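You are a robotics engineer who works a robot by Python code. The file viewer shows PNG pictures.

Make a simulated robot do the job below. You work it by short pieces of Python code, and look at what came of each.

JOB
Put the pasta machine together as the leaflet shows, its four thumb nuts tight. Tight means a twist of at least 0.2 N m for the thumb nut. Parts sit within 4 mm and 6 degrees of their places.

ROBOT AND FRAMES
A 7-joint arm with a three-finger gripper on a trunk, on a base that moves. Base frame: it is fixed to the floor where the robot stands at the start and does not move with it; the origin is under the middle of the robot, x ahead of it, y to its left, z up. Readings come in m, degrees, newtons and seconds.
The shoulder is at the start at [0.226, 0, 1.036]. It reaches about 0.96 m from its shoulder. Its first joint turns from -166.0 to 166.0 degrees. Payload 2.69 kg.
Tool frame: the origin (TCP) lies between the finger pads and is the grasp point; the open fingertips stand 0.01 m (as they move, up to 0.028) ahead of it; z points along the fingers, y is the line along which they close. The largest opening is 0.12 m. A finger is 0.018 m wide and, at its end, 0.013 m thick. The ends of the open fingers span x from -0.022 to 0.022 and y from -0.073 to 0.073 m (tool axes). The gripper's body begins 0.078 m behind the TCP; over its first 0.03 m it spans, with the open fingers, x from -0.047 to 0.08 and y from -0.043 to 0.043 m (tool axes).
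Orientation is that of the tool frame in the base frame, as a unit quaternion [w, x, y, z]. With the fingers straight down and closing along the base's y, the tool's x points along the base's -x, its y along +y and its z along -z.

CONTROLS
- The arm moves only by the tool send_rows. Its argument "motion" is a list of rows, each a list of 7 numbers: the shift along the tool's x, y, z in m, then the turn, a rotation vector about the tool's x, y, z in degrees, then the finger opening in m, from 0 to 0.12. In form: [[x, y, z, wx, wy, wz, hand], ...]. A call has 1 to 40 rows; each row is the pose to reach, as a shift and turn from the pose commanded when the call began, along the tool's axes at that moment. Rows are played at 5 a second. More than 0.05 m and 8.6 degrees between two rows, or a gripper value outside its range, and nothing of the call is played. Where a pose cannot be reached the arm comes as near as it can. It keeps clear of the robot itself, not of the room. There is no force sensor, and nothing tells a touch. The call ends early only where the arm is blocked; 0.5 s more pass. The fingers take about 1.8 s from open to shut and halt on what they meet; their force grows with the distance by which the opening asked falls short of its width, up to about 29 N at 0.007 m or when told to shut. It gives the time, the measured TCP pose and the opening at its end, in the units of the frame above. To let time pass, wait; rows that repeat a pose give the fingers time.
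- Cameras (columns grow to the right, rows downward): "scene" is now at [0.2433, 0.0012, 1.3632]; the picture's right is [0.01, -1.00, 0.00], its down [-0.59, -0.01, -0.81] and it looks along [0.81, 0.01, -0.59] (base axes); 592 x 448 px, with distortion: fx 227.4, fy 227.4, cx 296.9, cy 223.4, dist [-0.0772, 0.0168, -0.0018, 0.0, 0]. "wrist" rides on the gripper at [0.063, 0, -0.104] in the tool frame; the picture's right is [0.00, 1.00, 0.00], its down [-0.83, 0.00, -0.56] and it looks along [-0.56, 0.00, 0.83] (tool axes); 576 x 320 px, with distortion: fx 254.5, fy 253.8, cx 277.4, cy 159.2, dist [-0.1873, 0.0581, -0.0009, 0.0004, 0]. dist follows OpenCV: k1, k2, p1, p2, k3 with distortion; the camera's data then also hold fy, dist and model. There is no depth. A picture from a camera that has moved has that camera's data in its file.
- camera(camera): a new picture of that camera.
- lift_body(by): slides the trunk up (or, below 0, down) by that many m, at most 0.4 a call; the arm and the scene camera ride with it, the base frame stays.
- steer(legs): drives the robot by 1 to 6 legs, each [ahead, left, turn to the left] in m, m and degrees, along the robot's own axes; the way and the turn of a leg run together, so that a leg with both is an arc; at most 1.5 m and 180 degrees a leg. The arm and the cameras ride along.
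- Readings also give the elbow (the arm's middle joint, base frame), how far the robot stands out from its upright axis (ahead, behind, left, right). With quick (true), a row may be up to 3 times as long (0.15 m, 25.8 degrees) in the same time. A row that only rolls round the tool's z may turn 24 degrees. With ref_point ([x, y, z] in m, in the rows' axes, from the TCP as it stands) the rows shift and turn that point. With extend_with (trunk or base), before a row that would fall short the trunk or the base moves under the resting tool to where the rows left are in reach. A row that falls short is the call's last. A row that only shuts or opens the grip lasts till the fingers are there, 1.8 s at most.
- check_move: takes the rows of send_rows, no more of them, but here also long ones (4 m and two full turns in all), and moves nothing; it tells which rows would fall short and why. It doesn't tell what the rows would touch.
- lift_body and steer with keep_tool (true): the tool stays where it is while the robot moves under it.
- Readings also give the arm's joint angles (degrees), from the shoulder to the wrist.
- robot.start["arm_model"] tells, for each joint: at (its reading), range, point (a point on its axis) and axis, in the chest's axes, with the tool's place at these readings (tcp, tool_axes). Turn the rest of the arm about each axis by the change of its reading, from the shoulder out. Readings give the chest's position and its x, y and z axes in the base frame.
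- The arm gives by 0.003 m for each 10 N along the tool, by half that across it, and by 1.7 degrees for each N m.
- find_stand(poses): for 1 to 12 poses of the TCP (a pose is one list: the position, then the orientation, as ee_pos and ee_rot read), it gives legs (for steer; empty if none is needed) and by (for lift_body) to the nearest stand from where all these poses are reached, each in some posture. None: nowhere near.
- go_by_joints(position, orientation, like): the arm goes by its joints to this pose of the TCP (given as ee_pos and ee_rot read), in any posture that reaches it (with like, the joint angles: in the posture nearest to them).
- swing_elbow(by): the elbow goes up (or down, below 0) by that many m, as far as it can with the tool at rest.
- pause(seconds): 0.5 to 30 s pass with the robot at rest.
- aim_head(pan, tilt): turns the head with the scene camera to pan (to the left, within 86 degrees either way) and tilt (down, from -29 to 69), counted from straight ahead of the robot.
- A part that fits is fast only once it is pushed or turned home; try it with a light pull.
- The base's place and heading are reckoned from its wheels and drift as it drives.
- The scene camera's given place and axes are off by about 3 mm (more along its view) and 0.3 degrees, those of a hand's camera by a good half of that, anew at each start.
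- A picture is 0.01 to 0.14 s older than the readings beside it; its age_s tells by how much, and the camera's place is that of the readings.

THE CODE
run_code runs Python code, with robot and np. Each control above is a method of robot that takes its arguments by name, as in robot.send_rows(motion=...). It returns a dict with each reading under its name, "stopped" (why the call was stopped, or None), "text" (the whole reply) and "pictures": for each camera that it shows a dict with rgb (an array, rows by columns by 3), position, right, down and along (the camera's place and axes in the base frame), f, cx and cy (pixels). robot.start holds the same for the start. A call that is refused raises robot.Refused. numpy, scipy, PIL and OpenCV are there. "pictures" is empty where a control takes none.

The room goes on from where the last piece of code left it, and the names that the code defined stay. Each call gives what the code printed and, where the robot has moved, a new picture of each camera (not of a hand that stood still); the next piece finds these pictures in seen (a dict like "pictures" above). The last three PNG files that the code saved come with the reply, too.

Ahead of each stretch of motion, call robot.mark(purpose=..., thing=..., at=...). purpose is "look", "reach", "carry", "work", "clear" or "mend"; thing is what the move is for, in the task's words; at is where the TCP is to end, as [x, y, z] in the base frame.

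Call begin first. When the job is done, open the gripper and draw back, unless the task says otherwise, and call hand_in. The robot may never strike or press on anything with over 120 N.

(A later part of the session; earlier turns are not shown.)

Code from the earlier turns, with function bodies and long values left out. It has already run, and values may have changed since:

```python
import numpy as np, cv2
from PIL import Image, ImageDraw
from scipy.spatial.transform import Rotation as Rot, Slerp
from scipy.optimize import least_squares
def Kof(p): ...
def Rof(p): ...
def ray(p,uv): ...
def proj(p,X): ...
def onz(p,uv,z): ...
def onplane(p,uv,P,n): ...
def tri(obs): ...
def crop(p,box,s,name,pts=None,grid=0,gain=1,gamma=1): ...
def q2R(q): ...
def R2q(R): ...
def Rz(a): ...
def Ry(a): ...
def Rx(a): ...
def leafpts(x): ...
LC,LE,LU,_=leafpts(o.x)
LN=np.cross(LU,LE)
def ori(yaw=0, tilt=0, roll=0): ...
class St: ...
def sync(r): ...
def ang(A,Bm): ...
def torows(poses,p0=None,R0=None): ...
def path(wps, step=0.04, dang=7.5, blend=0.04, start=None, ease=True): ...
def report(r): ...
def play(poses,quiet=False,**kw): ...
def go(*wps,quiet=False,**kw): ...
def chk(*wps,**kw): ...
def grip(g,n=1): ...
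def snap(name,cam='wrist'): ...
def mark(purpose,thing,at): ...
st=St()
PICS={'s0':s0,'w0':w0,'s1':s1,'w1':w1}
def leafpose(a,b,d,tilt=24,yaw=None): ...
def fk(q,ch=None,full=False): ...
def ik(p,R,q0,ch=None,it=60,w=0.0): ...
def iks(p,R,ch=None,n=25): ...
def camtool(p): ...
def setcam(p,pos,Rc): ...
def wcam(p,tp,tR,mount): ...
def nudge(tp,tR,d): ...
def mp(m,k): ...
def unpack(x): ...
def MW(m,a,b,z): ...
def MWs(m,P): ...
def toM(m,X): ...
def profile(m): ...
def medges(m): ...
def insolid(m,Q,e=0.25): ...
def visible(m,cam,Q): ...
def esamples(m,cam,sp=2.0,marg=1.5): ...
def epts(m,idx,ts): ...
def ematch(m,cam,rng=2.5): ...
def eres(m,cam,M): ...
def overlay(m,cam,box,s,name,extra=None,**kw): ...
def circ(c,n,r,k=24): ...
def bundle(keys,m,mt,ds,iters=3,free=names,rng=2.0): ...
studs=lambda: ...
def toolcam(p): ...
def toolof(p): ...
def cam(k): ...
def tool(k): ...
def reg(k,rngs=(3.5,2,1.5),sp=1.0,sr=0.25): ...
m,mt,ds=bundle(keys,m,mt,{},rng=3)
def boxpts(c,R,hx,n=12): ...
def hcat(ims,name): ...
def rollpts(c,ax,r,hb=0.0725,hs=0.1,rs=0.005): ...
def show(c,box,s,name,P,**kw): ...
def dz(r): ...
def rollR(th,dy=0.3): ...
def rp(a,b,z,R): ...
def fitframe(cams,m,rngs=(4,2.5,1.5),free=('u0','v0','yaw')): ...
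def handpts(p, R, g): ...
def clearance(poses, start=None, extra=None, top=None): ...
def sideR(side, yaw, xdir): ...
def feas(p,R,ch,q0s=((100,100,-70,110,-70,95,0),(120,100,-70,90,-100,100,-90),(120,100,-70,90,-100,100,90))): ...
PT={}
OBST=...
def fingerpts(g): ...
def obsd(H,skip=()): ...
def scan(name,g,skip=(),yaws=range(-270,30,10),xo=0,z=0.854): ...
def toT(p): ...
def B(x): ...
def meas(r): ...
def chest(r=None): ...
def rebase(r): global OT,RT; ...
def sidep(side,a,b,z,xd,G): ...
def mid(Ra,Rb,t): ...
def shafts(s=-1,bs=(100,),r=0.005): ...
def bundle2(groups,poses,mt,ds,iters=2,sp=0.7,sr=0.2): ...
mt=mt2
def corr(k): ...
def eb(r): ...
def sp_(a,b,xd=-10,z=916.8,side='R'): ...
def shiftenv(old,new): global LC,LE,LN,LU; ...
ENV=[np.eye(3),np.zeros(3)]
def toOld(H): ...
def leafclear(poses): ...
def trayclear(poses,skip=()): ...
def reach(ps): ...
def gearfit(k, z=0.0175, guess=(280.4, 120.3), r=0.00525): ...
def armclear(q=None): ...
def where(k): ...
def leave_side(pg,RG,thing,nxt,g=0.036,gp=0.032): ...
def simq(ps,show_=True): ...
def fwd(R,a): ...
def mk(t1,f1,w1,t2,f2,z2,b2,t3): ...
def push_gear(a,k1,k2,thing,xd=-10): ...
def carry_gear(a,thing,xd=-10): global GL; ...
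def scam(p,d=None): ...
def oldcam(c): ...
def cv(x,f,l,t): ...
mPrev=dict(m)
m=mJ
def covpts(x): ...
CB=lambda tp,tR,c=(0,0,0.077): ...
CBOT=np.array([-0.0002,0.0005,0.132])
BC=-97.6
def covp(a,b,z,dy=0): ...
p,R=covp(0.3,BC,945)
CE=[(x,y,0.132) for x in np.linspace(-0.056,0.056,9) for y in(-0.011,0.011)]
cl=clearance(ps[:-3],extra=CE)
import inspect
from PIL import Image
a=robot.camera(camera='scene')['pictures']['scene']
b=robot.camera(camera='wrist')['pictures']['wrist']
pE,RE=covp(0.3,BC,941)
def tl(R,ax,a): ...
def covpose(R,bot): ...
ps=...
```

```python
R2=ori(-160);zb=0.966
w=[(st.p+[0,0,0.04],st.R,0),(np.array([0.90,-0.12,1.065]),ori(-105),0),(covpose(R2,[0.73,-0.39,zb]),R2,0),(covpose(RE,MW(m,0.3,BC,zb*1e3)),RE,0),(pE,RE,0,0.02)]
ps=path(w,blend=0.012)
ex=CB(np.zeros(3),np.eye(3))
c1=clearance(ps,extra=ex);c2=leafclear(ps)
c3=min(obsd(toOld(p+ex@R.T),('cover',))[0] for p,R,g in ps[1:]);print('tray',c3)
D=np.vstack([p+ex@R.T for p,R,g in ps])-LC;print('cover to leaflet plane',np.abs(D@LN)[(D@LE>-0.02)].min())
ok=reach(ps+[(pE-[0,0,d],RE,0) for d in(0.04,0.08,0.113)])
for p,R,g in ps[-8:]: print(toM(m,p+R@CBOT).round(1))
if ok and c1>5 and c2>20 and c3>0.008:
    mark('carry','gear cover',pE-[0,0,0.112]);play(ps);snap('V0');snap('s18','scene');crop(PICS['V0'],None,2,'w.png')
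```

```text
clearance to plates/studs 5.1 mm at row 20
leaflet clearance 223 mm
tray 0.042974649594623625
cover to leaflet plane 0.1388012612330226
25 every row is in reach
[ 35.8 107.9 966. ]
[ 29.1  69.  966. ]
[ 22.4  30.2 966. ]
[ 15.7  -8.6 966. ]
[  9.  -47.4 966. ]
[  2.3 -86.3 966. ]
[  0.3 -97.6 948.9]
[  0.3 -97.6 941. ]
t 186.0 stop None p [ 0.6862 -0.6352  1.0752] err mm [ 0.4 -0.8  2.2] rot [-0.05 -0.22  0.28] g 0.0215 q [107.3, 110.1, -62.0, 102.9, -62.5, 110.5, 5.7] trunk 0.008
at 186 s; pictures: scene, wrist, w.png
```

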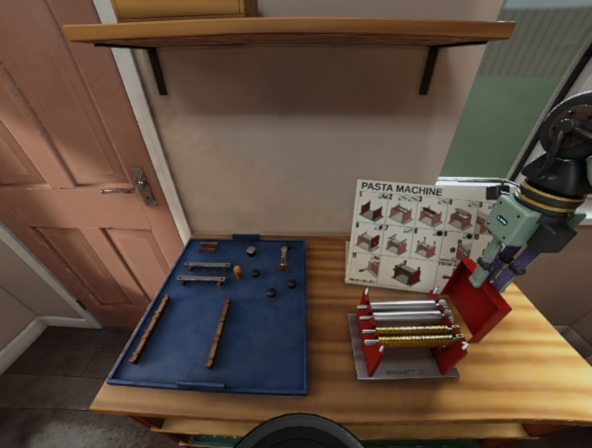

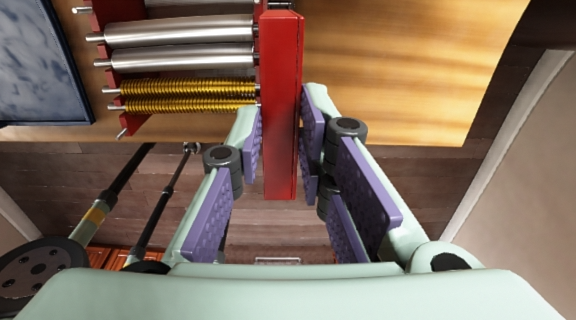

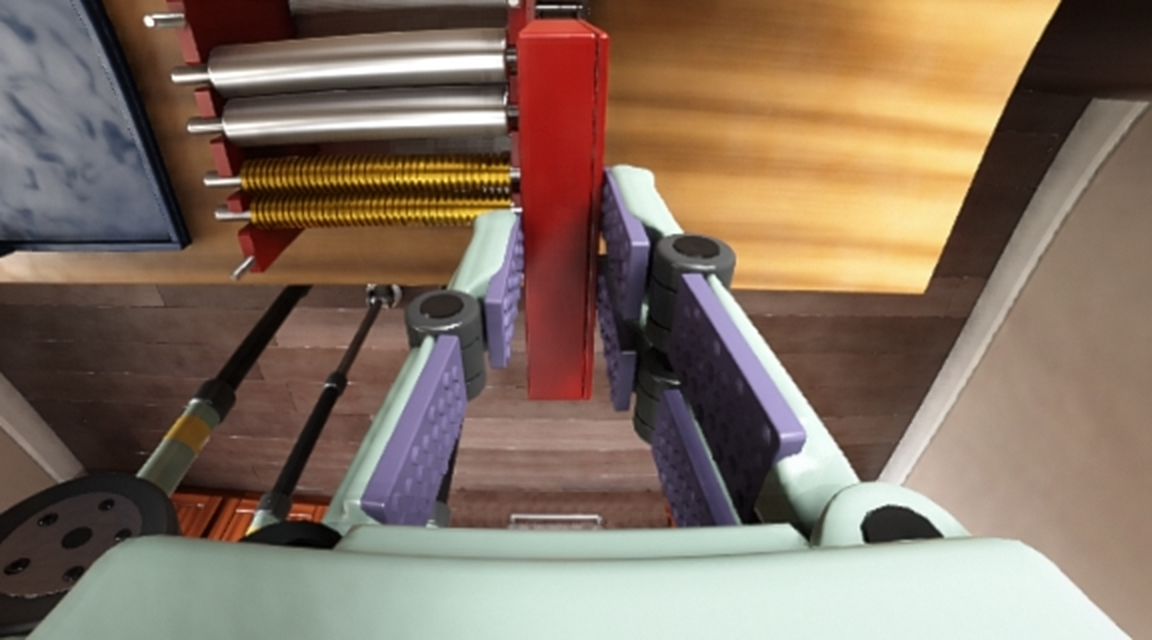

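```python
def fence(z=833):
    P=[(-58.8,-83),(-58.8,-112),(59.2,-112),(59.2,-83)]
    return MWs(m,np.vstack([np.c_[np.linspace(P[i],P[i+1],30),np.full(30,z)] for i in range(3)]))
_em=ematch
MASK=[None]
def ematch(m,cam,rng=2.5):
    M=_em(m,cam,rng)
    if MASK[0] is None: return M
    k=~MASK[0](M[2],cam);return tuple(x[k] for x in M)
MASK[0]=lambda uv,c:((uv[:,0]>257)&(c['cam']=='wrist'))|((c['cam']=='scene')&(uv[:,0]>441)&(uv[:,1]<345))
reg('V0')
m1=fitframe([cam('V0'),scam(PICS['s18'])],m)
m2=fitframe([scam(PICS['s18'])],m)
tp,tR=tool('V0')
overlay(m,cam('V0'),(60,0,330,150),5,'a.png',extra=np.vstack([fence(),CB(tp,tR)]))
overlay(m,cam('V0'),(240,0,320,40),14,'b.png',extra=np.vstack([fence(),CB(tp,tR)]),gamma=0.7)
overlay(m,scam(PICS['s18']),(340,250,520,390),7,'c.png',extra=np.vstack([fence(),CB(tp,tR)]),gamma=0.8)
print(toM(m,tp+tR@CBOT))
```

```text
reg V0 [-0.22 -0.16  0.5   0.07  0.03  0.13] 91 mad 0.13 cam-cmd [-0.8 -1.1  1.3] ee-cmd [ 0.4 -0.8  2.2]
frame {'u0': 685.86, 'v0': -537.33, 'yaw': -0.46} [(89, 0.25), (226, 0.24)]
frame {'u0': 685.33, 'v0': -536.96, 'yaw': -0.18} [(230, 0.19)]
[  0.0178 -97.5946 941.5039]
at 186 s; pictures: a.png, b.png, c.png
```

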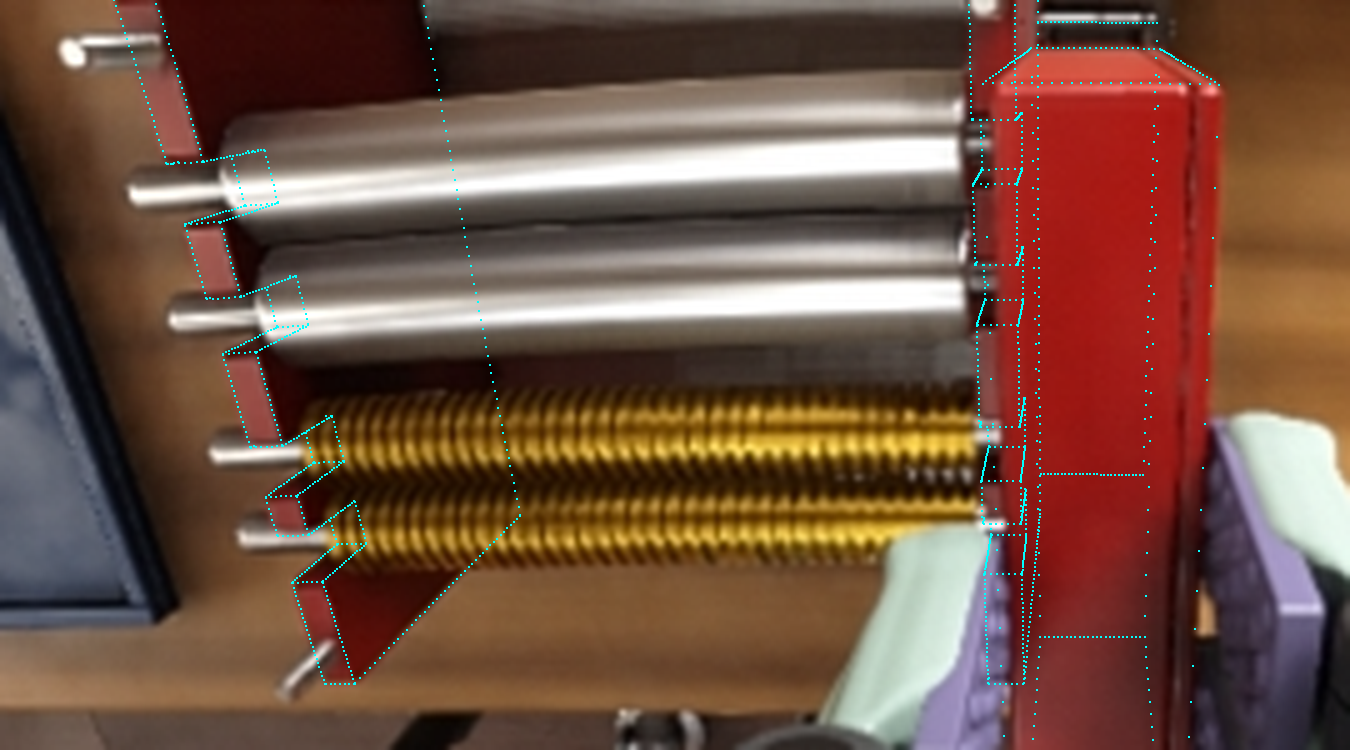

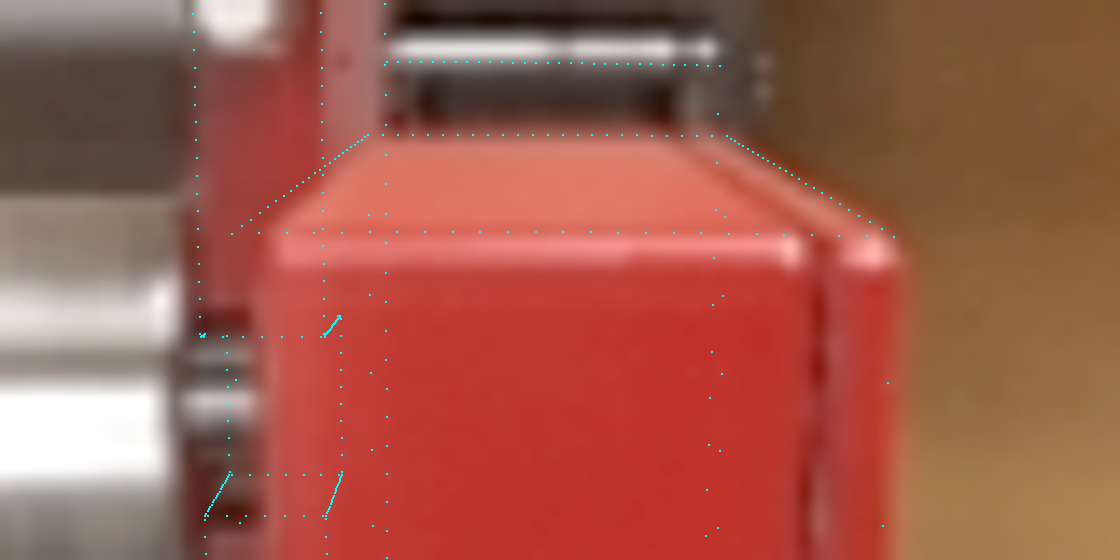

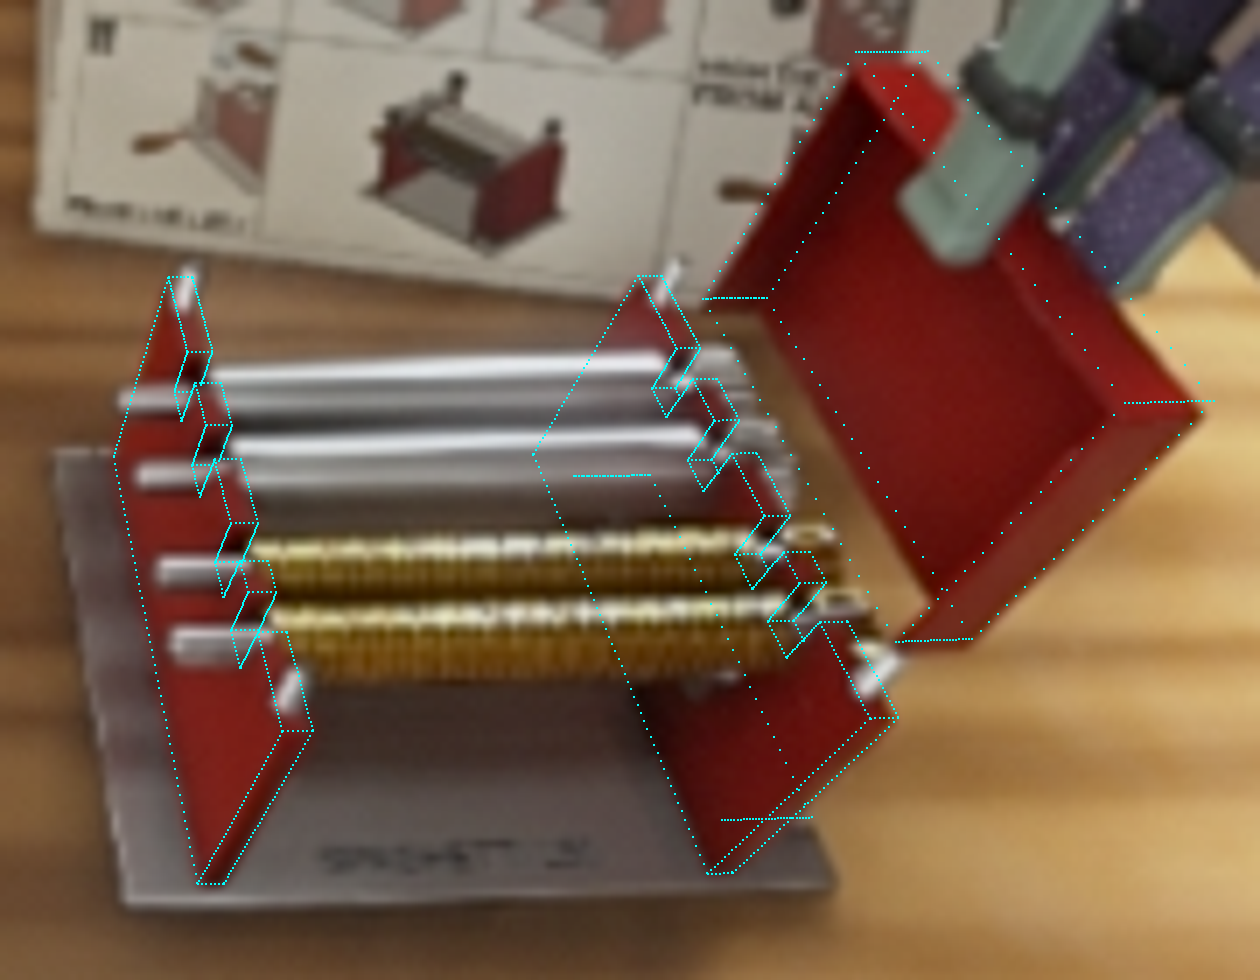

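```python
dc=np.array([0.3,0.1,0])*1e-3
def cv(z,a=0.3,b=BC): p,R=covp(a,b,z);return p+dc,R
r=go((*cv(912),0,0.012));print(dz(r))
if (meas(r)[0]-st.p)[2]<0.0035:
    r=go((*cv(838),0,0.025))
snap('V1');snap('s19','scene')
MASK[0]=lambda uv,c:((uv[:,0]>257)&(c['cam']=='wrist'))|((c['cam']=='scene')&(uv[:,0]>425))
reg('V1');tp,tR=tool('V1');print(toM(m,tp+tR@CBOT))
overlay(m,cam('V1'),(60,0,380,260),4,'a.png',extra=np.vstack([fence(),CB(tp,tR)]))
overlay(m,cam('V1'),(240,0,320,40),14,'b.png',extra=np.vstack([fence(),CB(tp,tR)]),gamma=0.7)
crop(PICS['s19'],(340,250,520,390),7,'c.png',gamma=0.8)
```

```text
t 187.2 stop None p [ 0.6868 -0.6354  1.0465] err mm [ 0.6 -1.   2.5] rot [-0.05 -0.22  0.28] g 0.0215 q [108.7, 109.2, -65.0, 106.4, -63.5, 106.6, 5.8] trunk 0.008
2.4999999999997247
t 188.3 stop None p [ 0.6868 -0.6361  0.9714] err mm [ 0.6 -1.8  1.4] rot [-0.05 -0.22  0.28] g 0.0215 q [110.1, 103.7, -71.2, 113.4, -69.7, 100.9, 7.5] trunk 0.008
reg V1 [-0.3   0.49 -0.03  0.   -0.06  0.11] 92 mad 0.16 cam-cmd [-0.9 -0.9  0.6] ee-cmd [ 0.6 -1.8  1.4]
[  0.4402 -97.0007 837.9665]
at 188 s; pictures: scene, wrist, a.png, b.png, c.png
```

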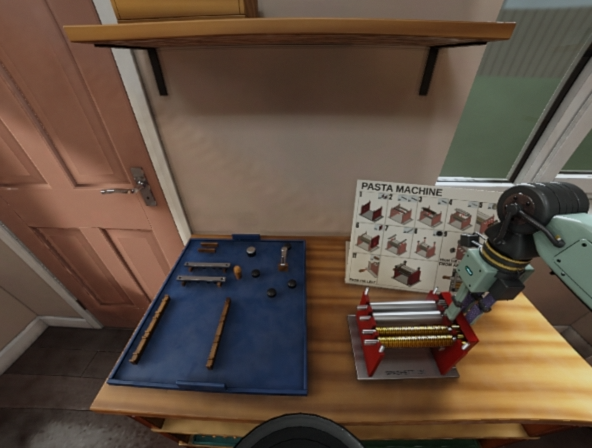

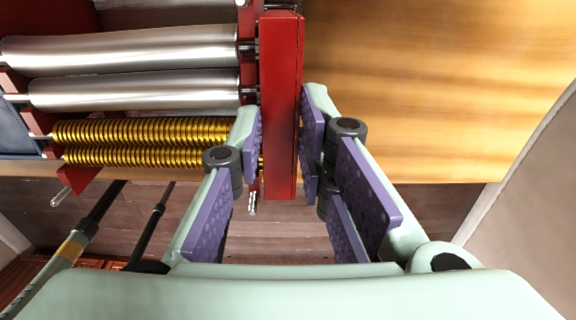

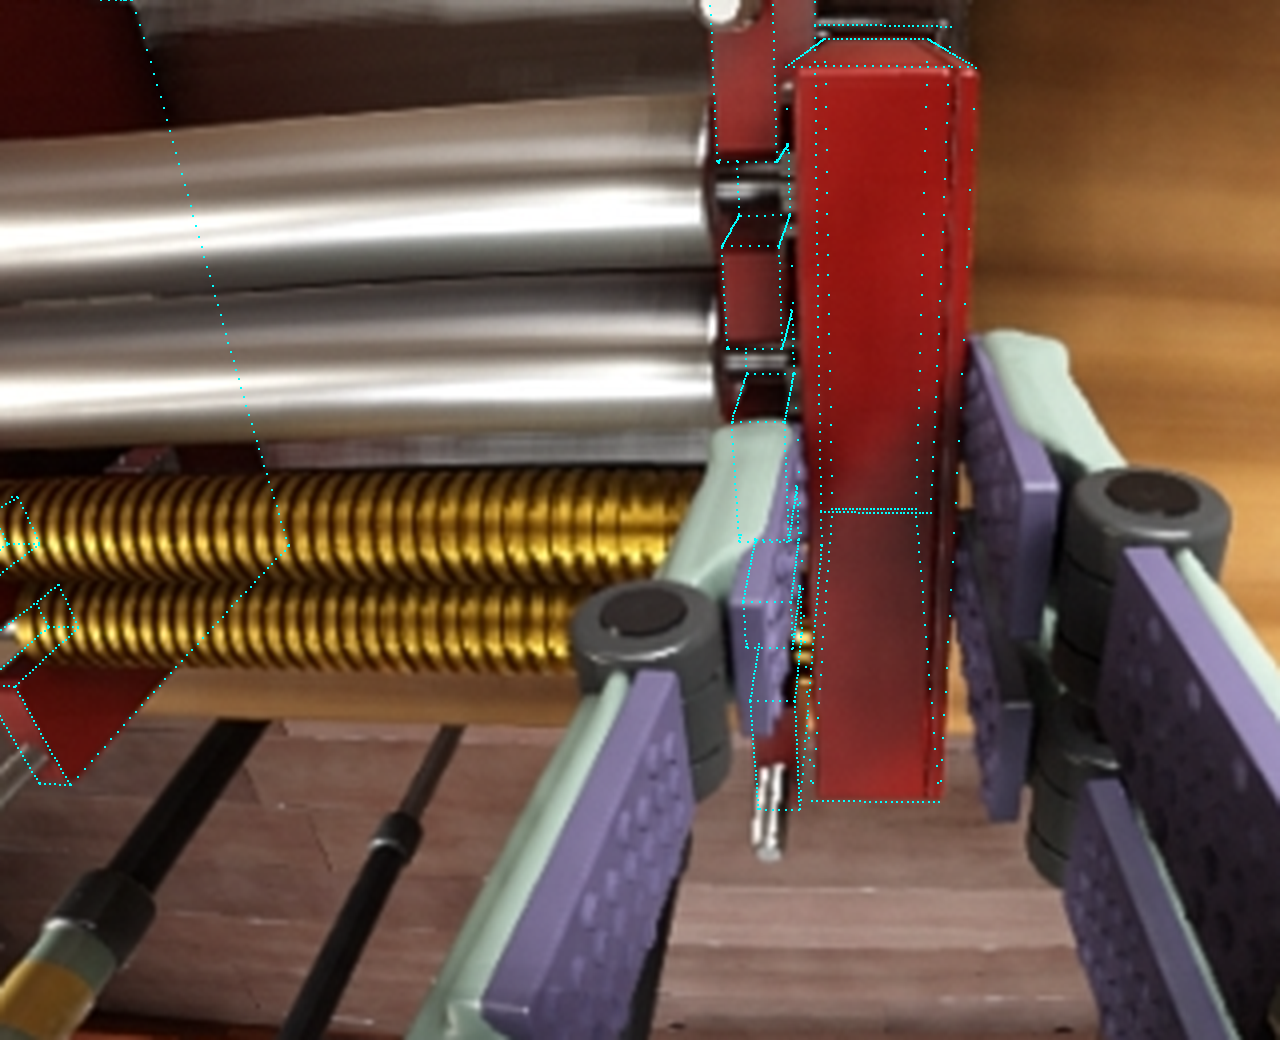

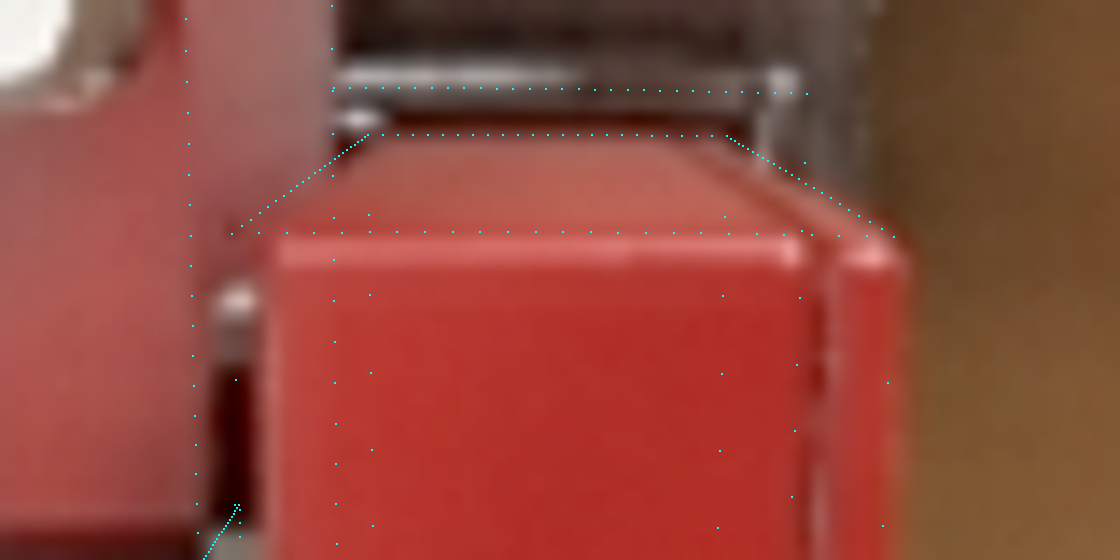

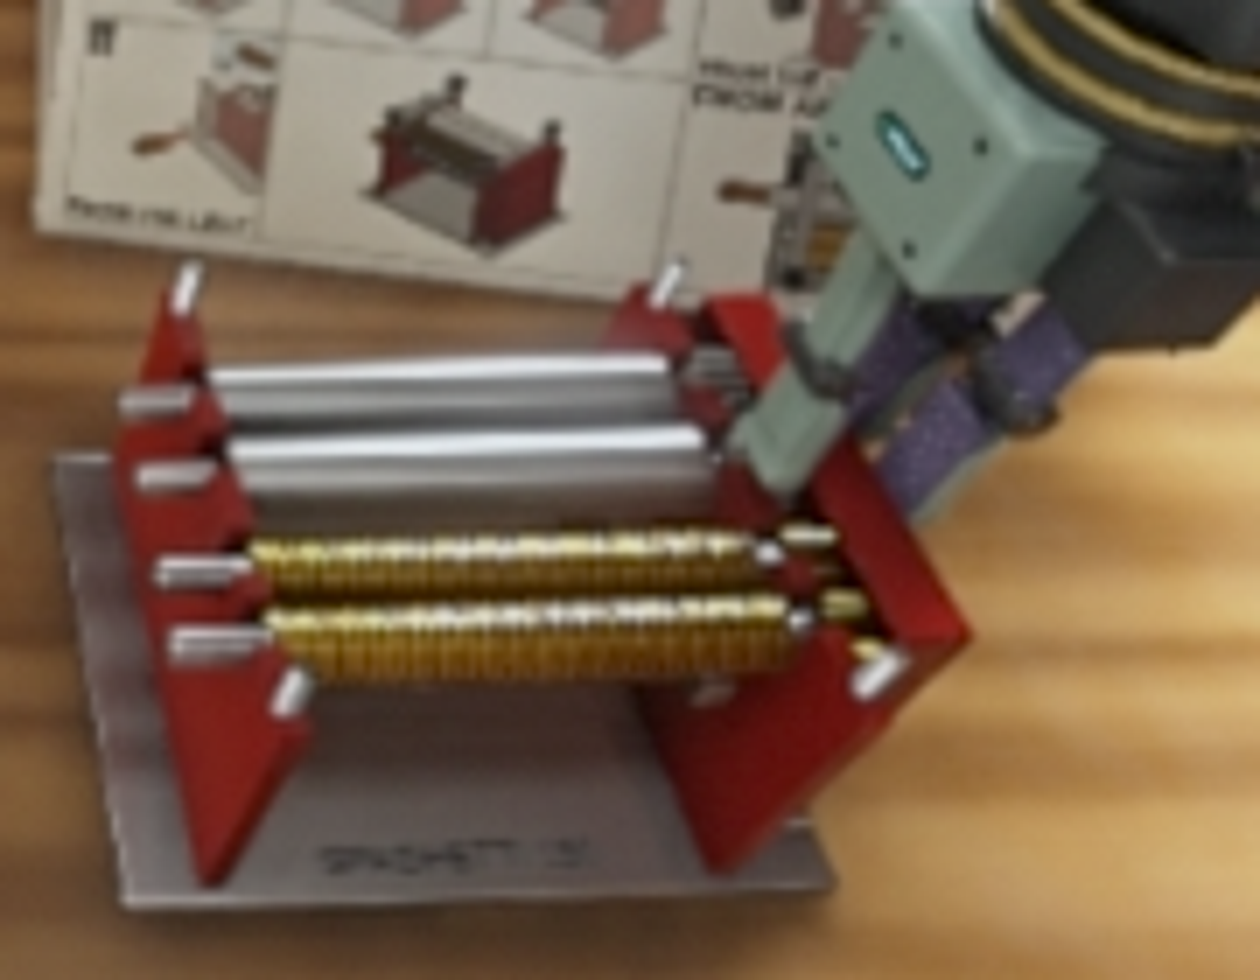

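```python
r=go((*cv(835.5,b=BC-0.9),0,0.004),(*cv(829.6,b=BC-0.9),0,0.004),blend=0.001)
snap('V2');reg('V2');tp,tR=tool('V2');print(toM(m,tp+tR@CBOT))
overlay(m,cam('V2'),(240,0,320,40),14,'b.png',extra=np.vstack([fence(),CB(tp,tR)]),gamma=0.7)
hcat([crop(PICS[k],(220,0,340,220),5,None) for k in('V1','V2')],'a.png') if False else None
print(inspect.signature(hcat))
im=Image.new('RGB',(1200,1100));[im.paste(crop(PICS[k],(220,0,340,220),5,None),(600*i,0)) for i,k in enumerate(('V1','V2'))];im.save('a.png')
```

```text
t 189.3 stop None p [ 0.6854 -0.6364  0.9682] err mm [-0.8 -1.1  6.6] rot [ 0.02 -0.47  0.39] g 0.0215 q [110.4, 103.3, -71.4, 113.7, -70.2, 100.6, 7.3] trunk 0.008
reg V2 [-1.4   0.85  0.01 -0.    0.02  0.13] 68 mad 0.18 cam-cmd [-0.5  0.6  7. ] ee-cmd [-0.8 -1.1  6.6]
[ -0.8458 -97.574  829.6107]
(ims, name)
at 189 s; pictures: scene, wrist, b.png, a.png
```

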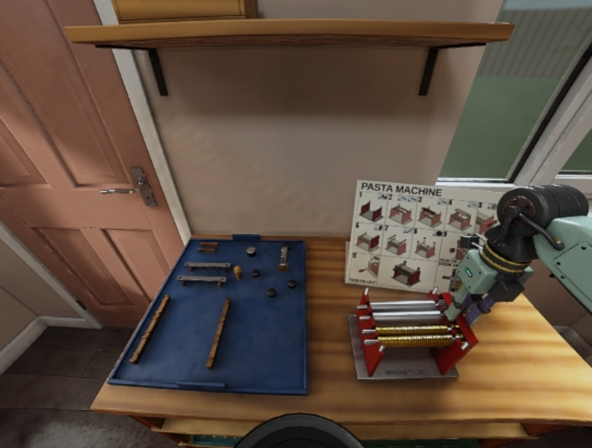

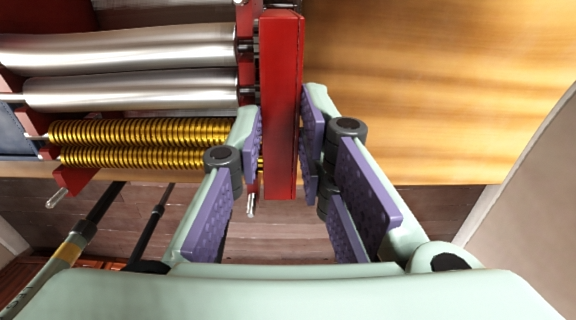

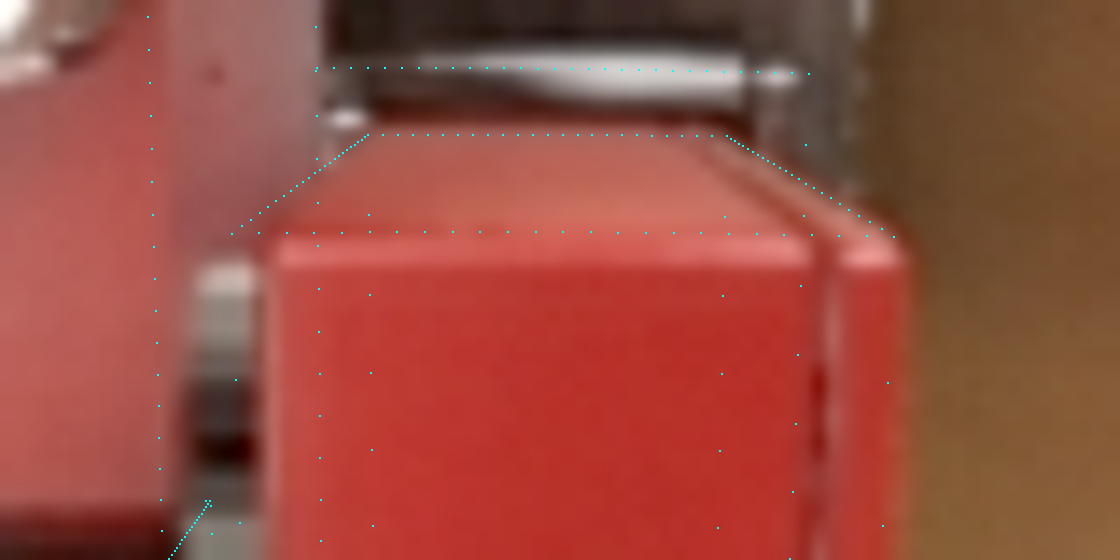

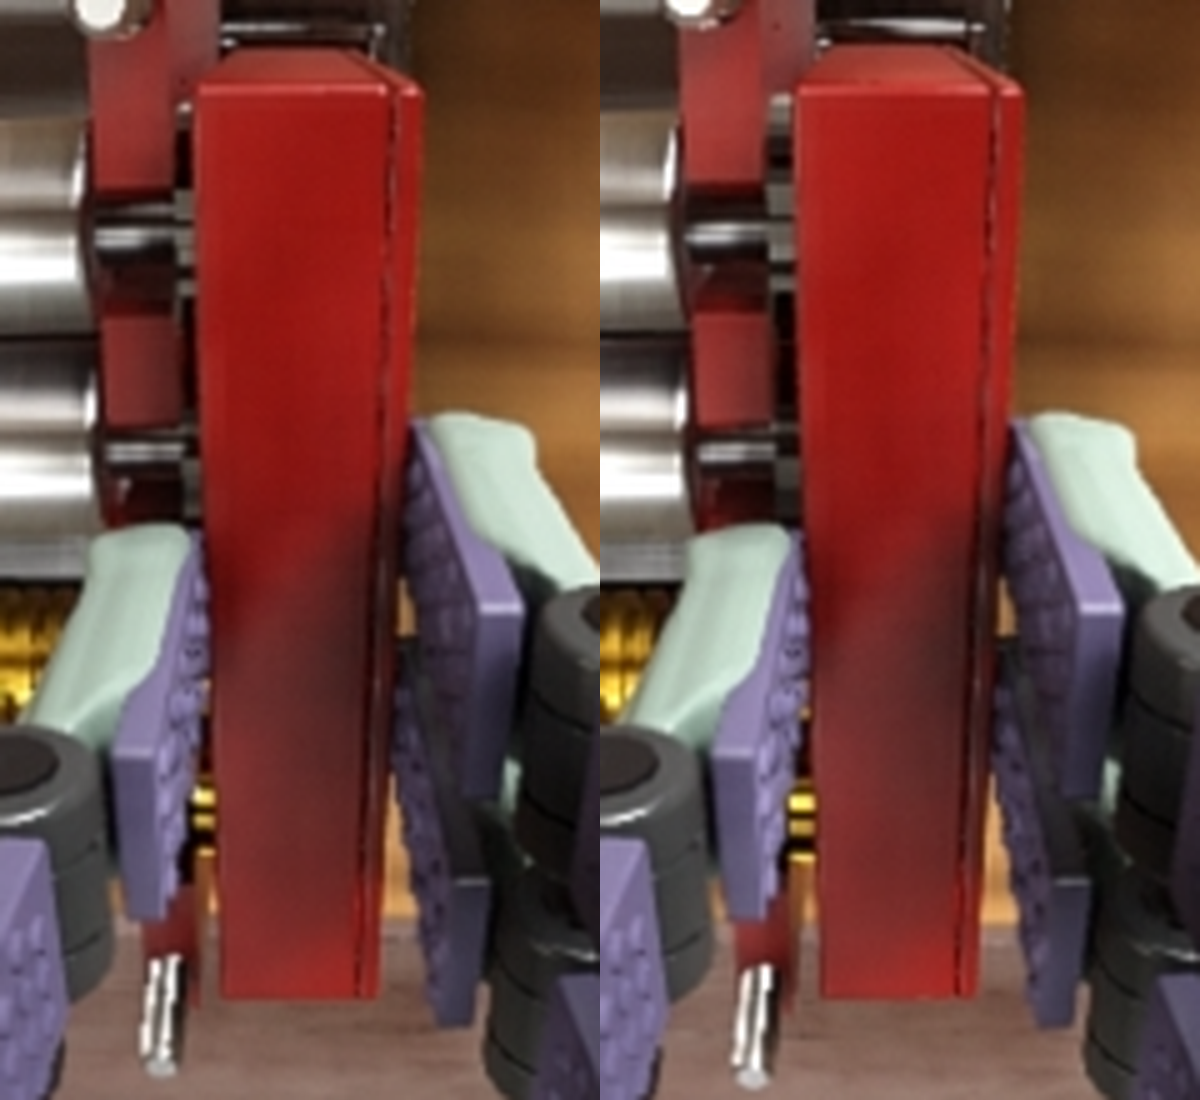

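```python
def reg(k,rngs=(3.5,2,1.5),sp=1.0,sr=0.25,d0=None):
    d0=np.zeros(6) if d0 is None else np.array(d0,float);d=d0.copy();TP=toolof(PICS[k])
    for g in rngs:
        M=ematch(m,wcam(PICS[k],*nudge(*TP,d),mt),g)
        def res(d):
            e=eres(m,wcam(PICS[k],*nudge(*TP,d),mt),M)/(0.25*g)
            return np.r_[(d-d0)[:3]/sp,(d-d0)[3:]/sr,np.sign(e)*np.sqrt(np.log1p(e*e))*0.5]
        d=least_squares(res,d).x
    e=eres(m,wcam(PICS[k],*nudge(*TP,d),mt),M);ds[k]=d
    print('reg',k,d.round(2),len(e),'mad %.2f'%np.median(np.abs(e)),'ee-cmd',((PICS[k]['tcp']-TP[0])*1e3).round(1))
    return d
reg('V2',d0=[-1.5,1,5.2,0,-0.3,0.2]);tp,tR=tool('V2');print(toM(m,tp+tR@CBOT))
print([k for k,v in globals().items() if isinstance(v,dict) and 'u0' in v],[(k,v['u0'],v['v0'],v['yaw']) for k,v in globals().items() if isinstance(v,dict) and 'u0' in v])
ks=[k for k in PICS if k[0] in 'HNM' ]
im=Image.new('RGB',(288*6,160*7));d=ImageDraw.Draw(im)
for i,k in enumerate(ks):
    im.paste(Image.fromarray(PICS[k]['rgb']).resize((288,160)),(288*(i%6),160*(i//6)));d.text((288*(i%6)+3,160*(i//6)+3),k,fill=(0,255,0))
im.save('a.png')
```

```text
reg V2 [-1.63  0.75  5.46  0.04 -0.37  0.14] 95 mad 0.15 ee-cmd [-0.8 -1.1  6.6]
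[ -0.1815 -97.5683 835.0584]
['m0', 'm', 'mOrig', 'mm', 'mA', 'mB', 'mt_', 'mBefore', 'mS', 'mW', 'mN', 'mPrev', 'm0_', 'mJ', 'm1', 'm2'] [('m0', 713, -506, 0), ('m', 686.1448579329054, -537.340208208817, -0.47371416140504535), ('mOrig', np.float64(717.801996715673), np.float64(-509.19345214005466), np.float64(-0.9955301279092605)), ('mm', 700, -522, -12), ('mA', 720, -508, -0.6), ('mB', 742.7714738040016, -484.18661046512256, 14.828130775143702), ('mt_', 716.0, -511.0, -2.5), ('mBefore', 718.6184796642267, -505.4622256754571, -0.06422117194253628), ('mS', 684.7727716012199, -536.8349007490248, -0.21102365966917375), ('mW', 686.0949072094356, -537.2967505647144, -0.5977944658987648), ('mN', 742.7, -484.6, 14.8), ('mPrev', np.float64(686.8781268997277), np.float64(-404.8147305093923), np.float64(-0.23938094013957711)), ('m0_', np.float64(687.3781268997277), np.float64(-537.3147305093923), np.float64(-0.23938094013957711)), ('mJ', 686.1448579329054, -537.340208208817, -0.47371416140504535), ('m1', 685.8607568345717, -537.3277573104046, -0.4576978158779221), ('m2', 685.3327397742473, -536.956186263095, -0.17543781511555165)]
at 189 s; pictures: a.png
```

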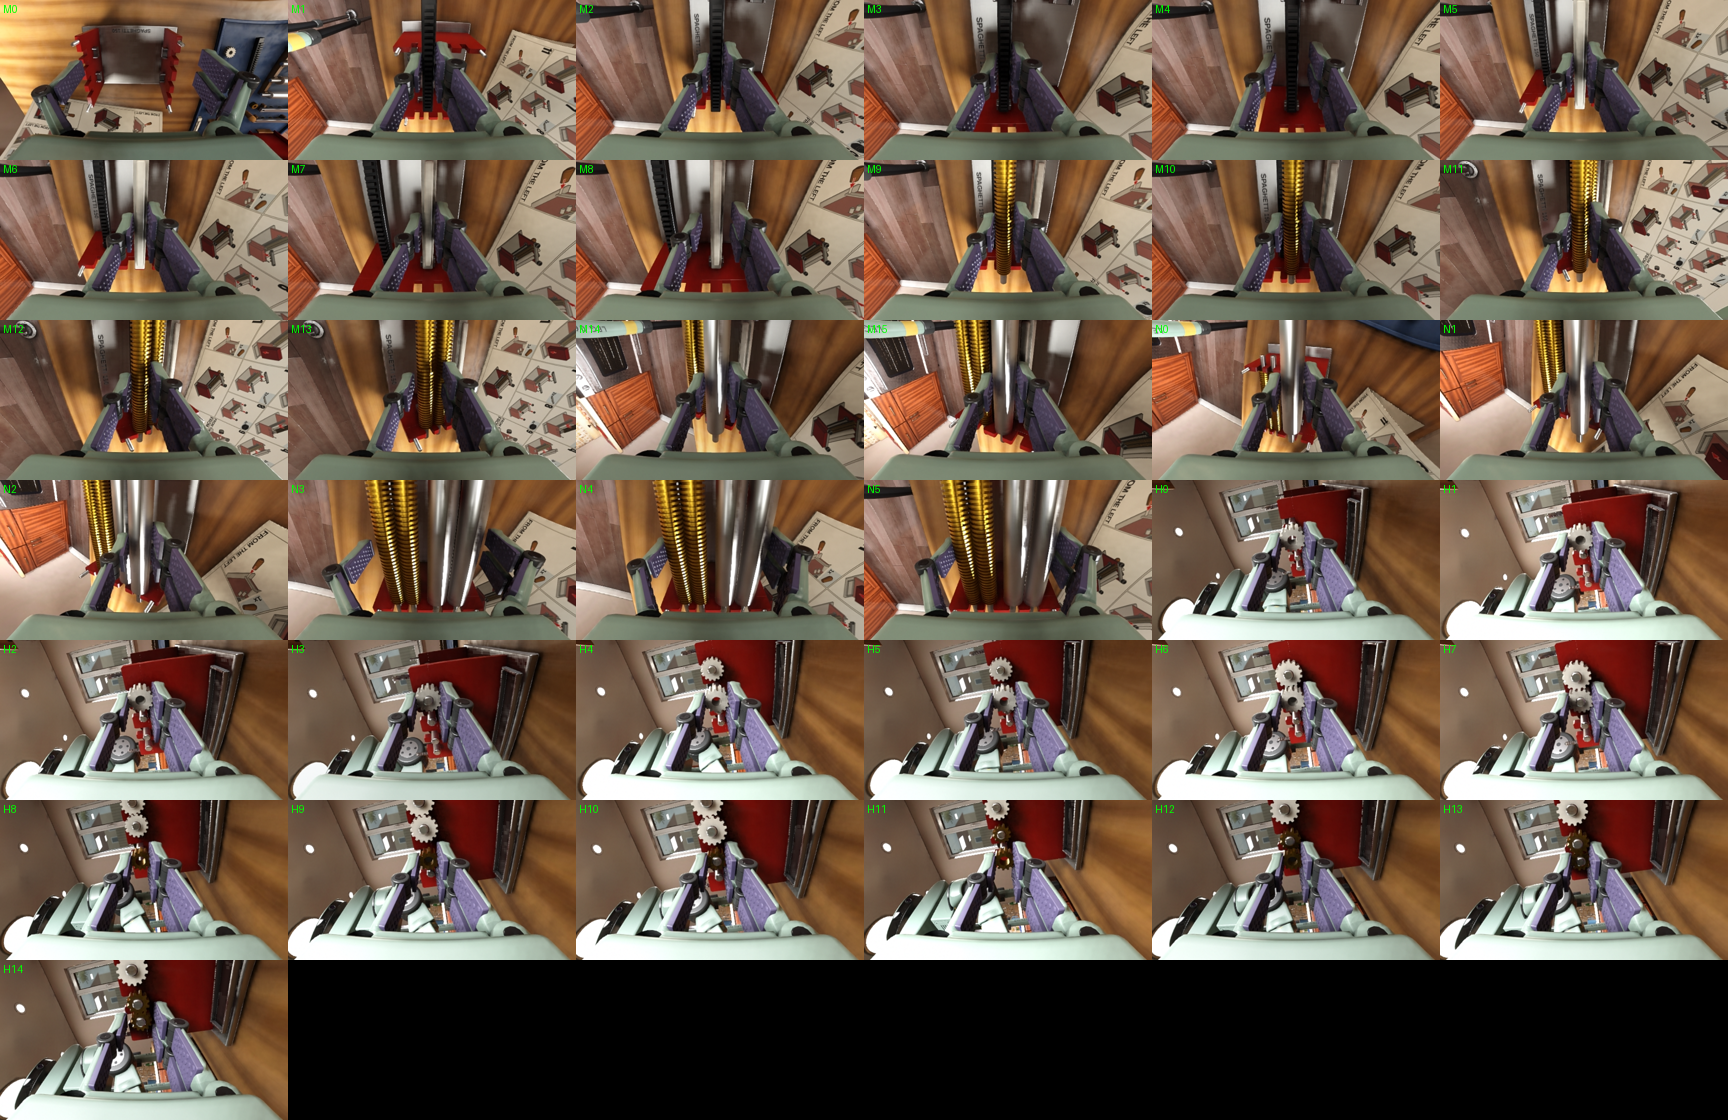

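```python
def rect(mm,a0,a1,b0,b1,z,n=40):
    P=[(a0,b0),(a0,b1),(a1,b1),(a1,b0),(a0,b0)]
    return MWs(mm,np.vstack([np.c_[np.linspace(P[i],P[i+1],n if i%2 else 10),np.full(n if i%2 else 10,z)] for i in range(4)]))
for k,box,nm in(('H0',(370,0,490,215),'a.png'),('H2',(370,0,490,215),'b.png'),('H8',(370,0,490,215),'c.png')):
    c=cam(k);print(k,toM(mPrev,c['position']))
    i1=crop(c,box,5.5,None,gamma=0.55,grid=20)
    i2=crop(c,box,5.5,None,gamma=0.55,pts=proj(c,rect(mPrev,-58.8,59.2,-83,-112,835)))
    hcat([i1,i2],nm)
```

```text
H0 [  93.7888 -270.8537  908.796 ]
H2 [  94.5894 -226.3424  908.0246]
H8 [  39.2272 -256.0262  908.0902]
at 189 s; pictures: a.png, b.png, c.png
```

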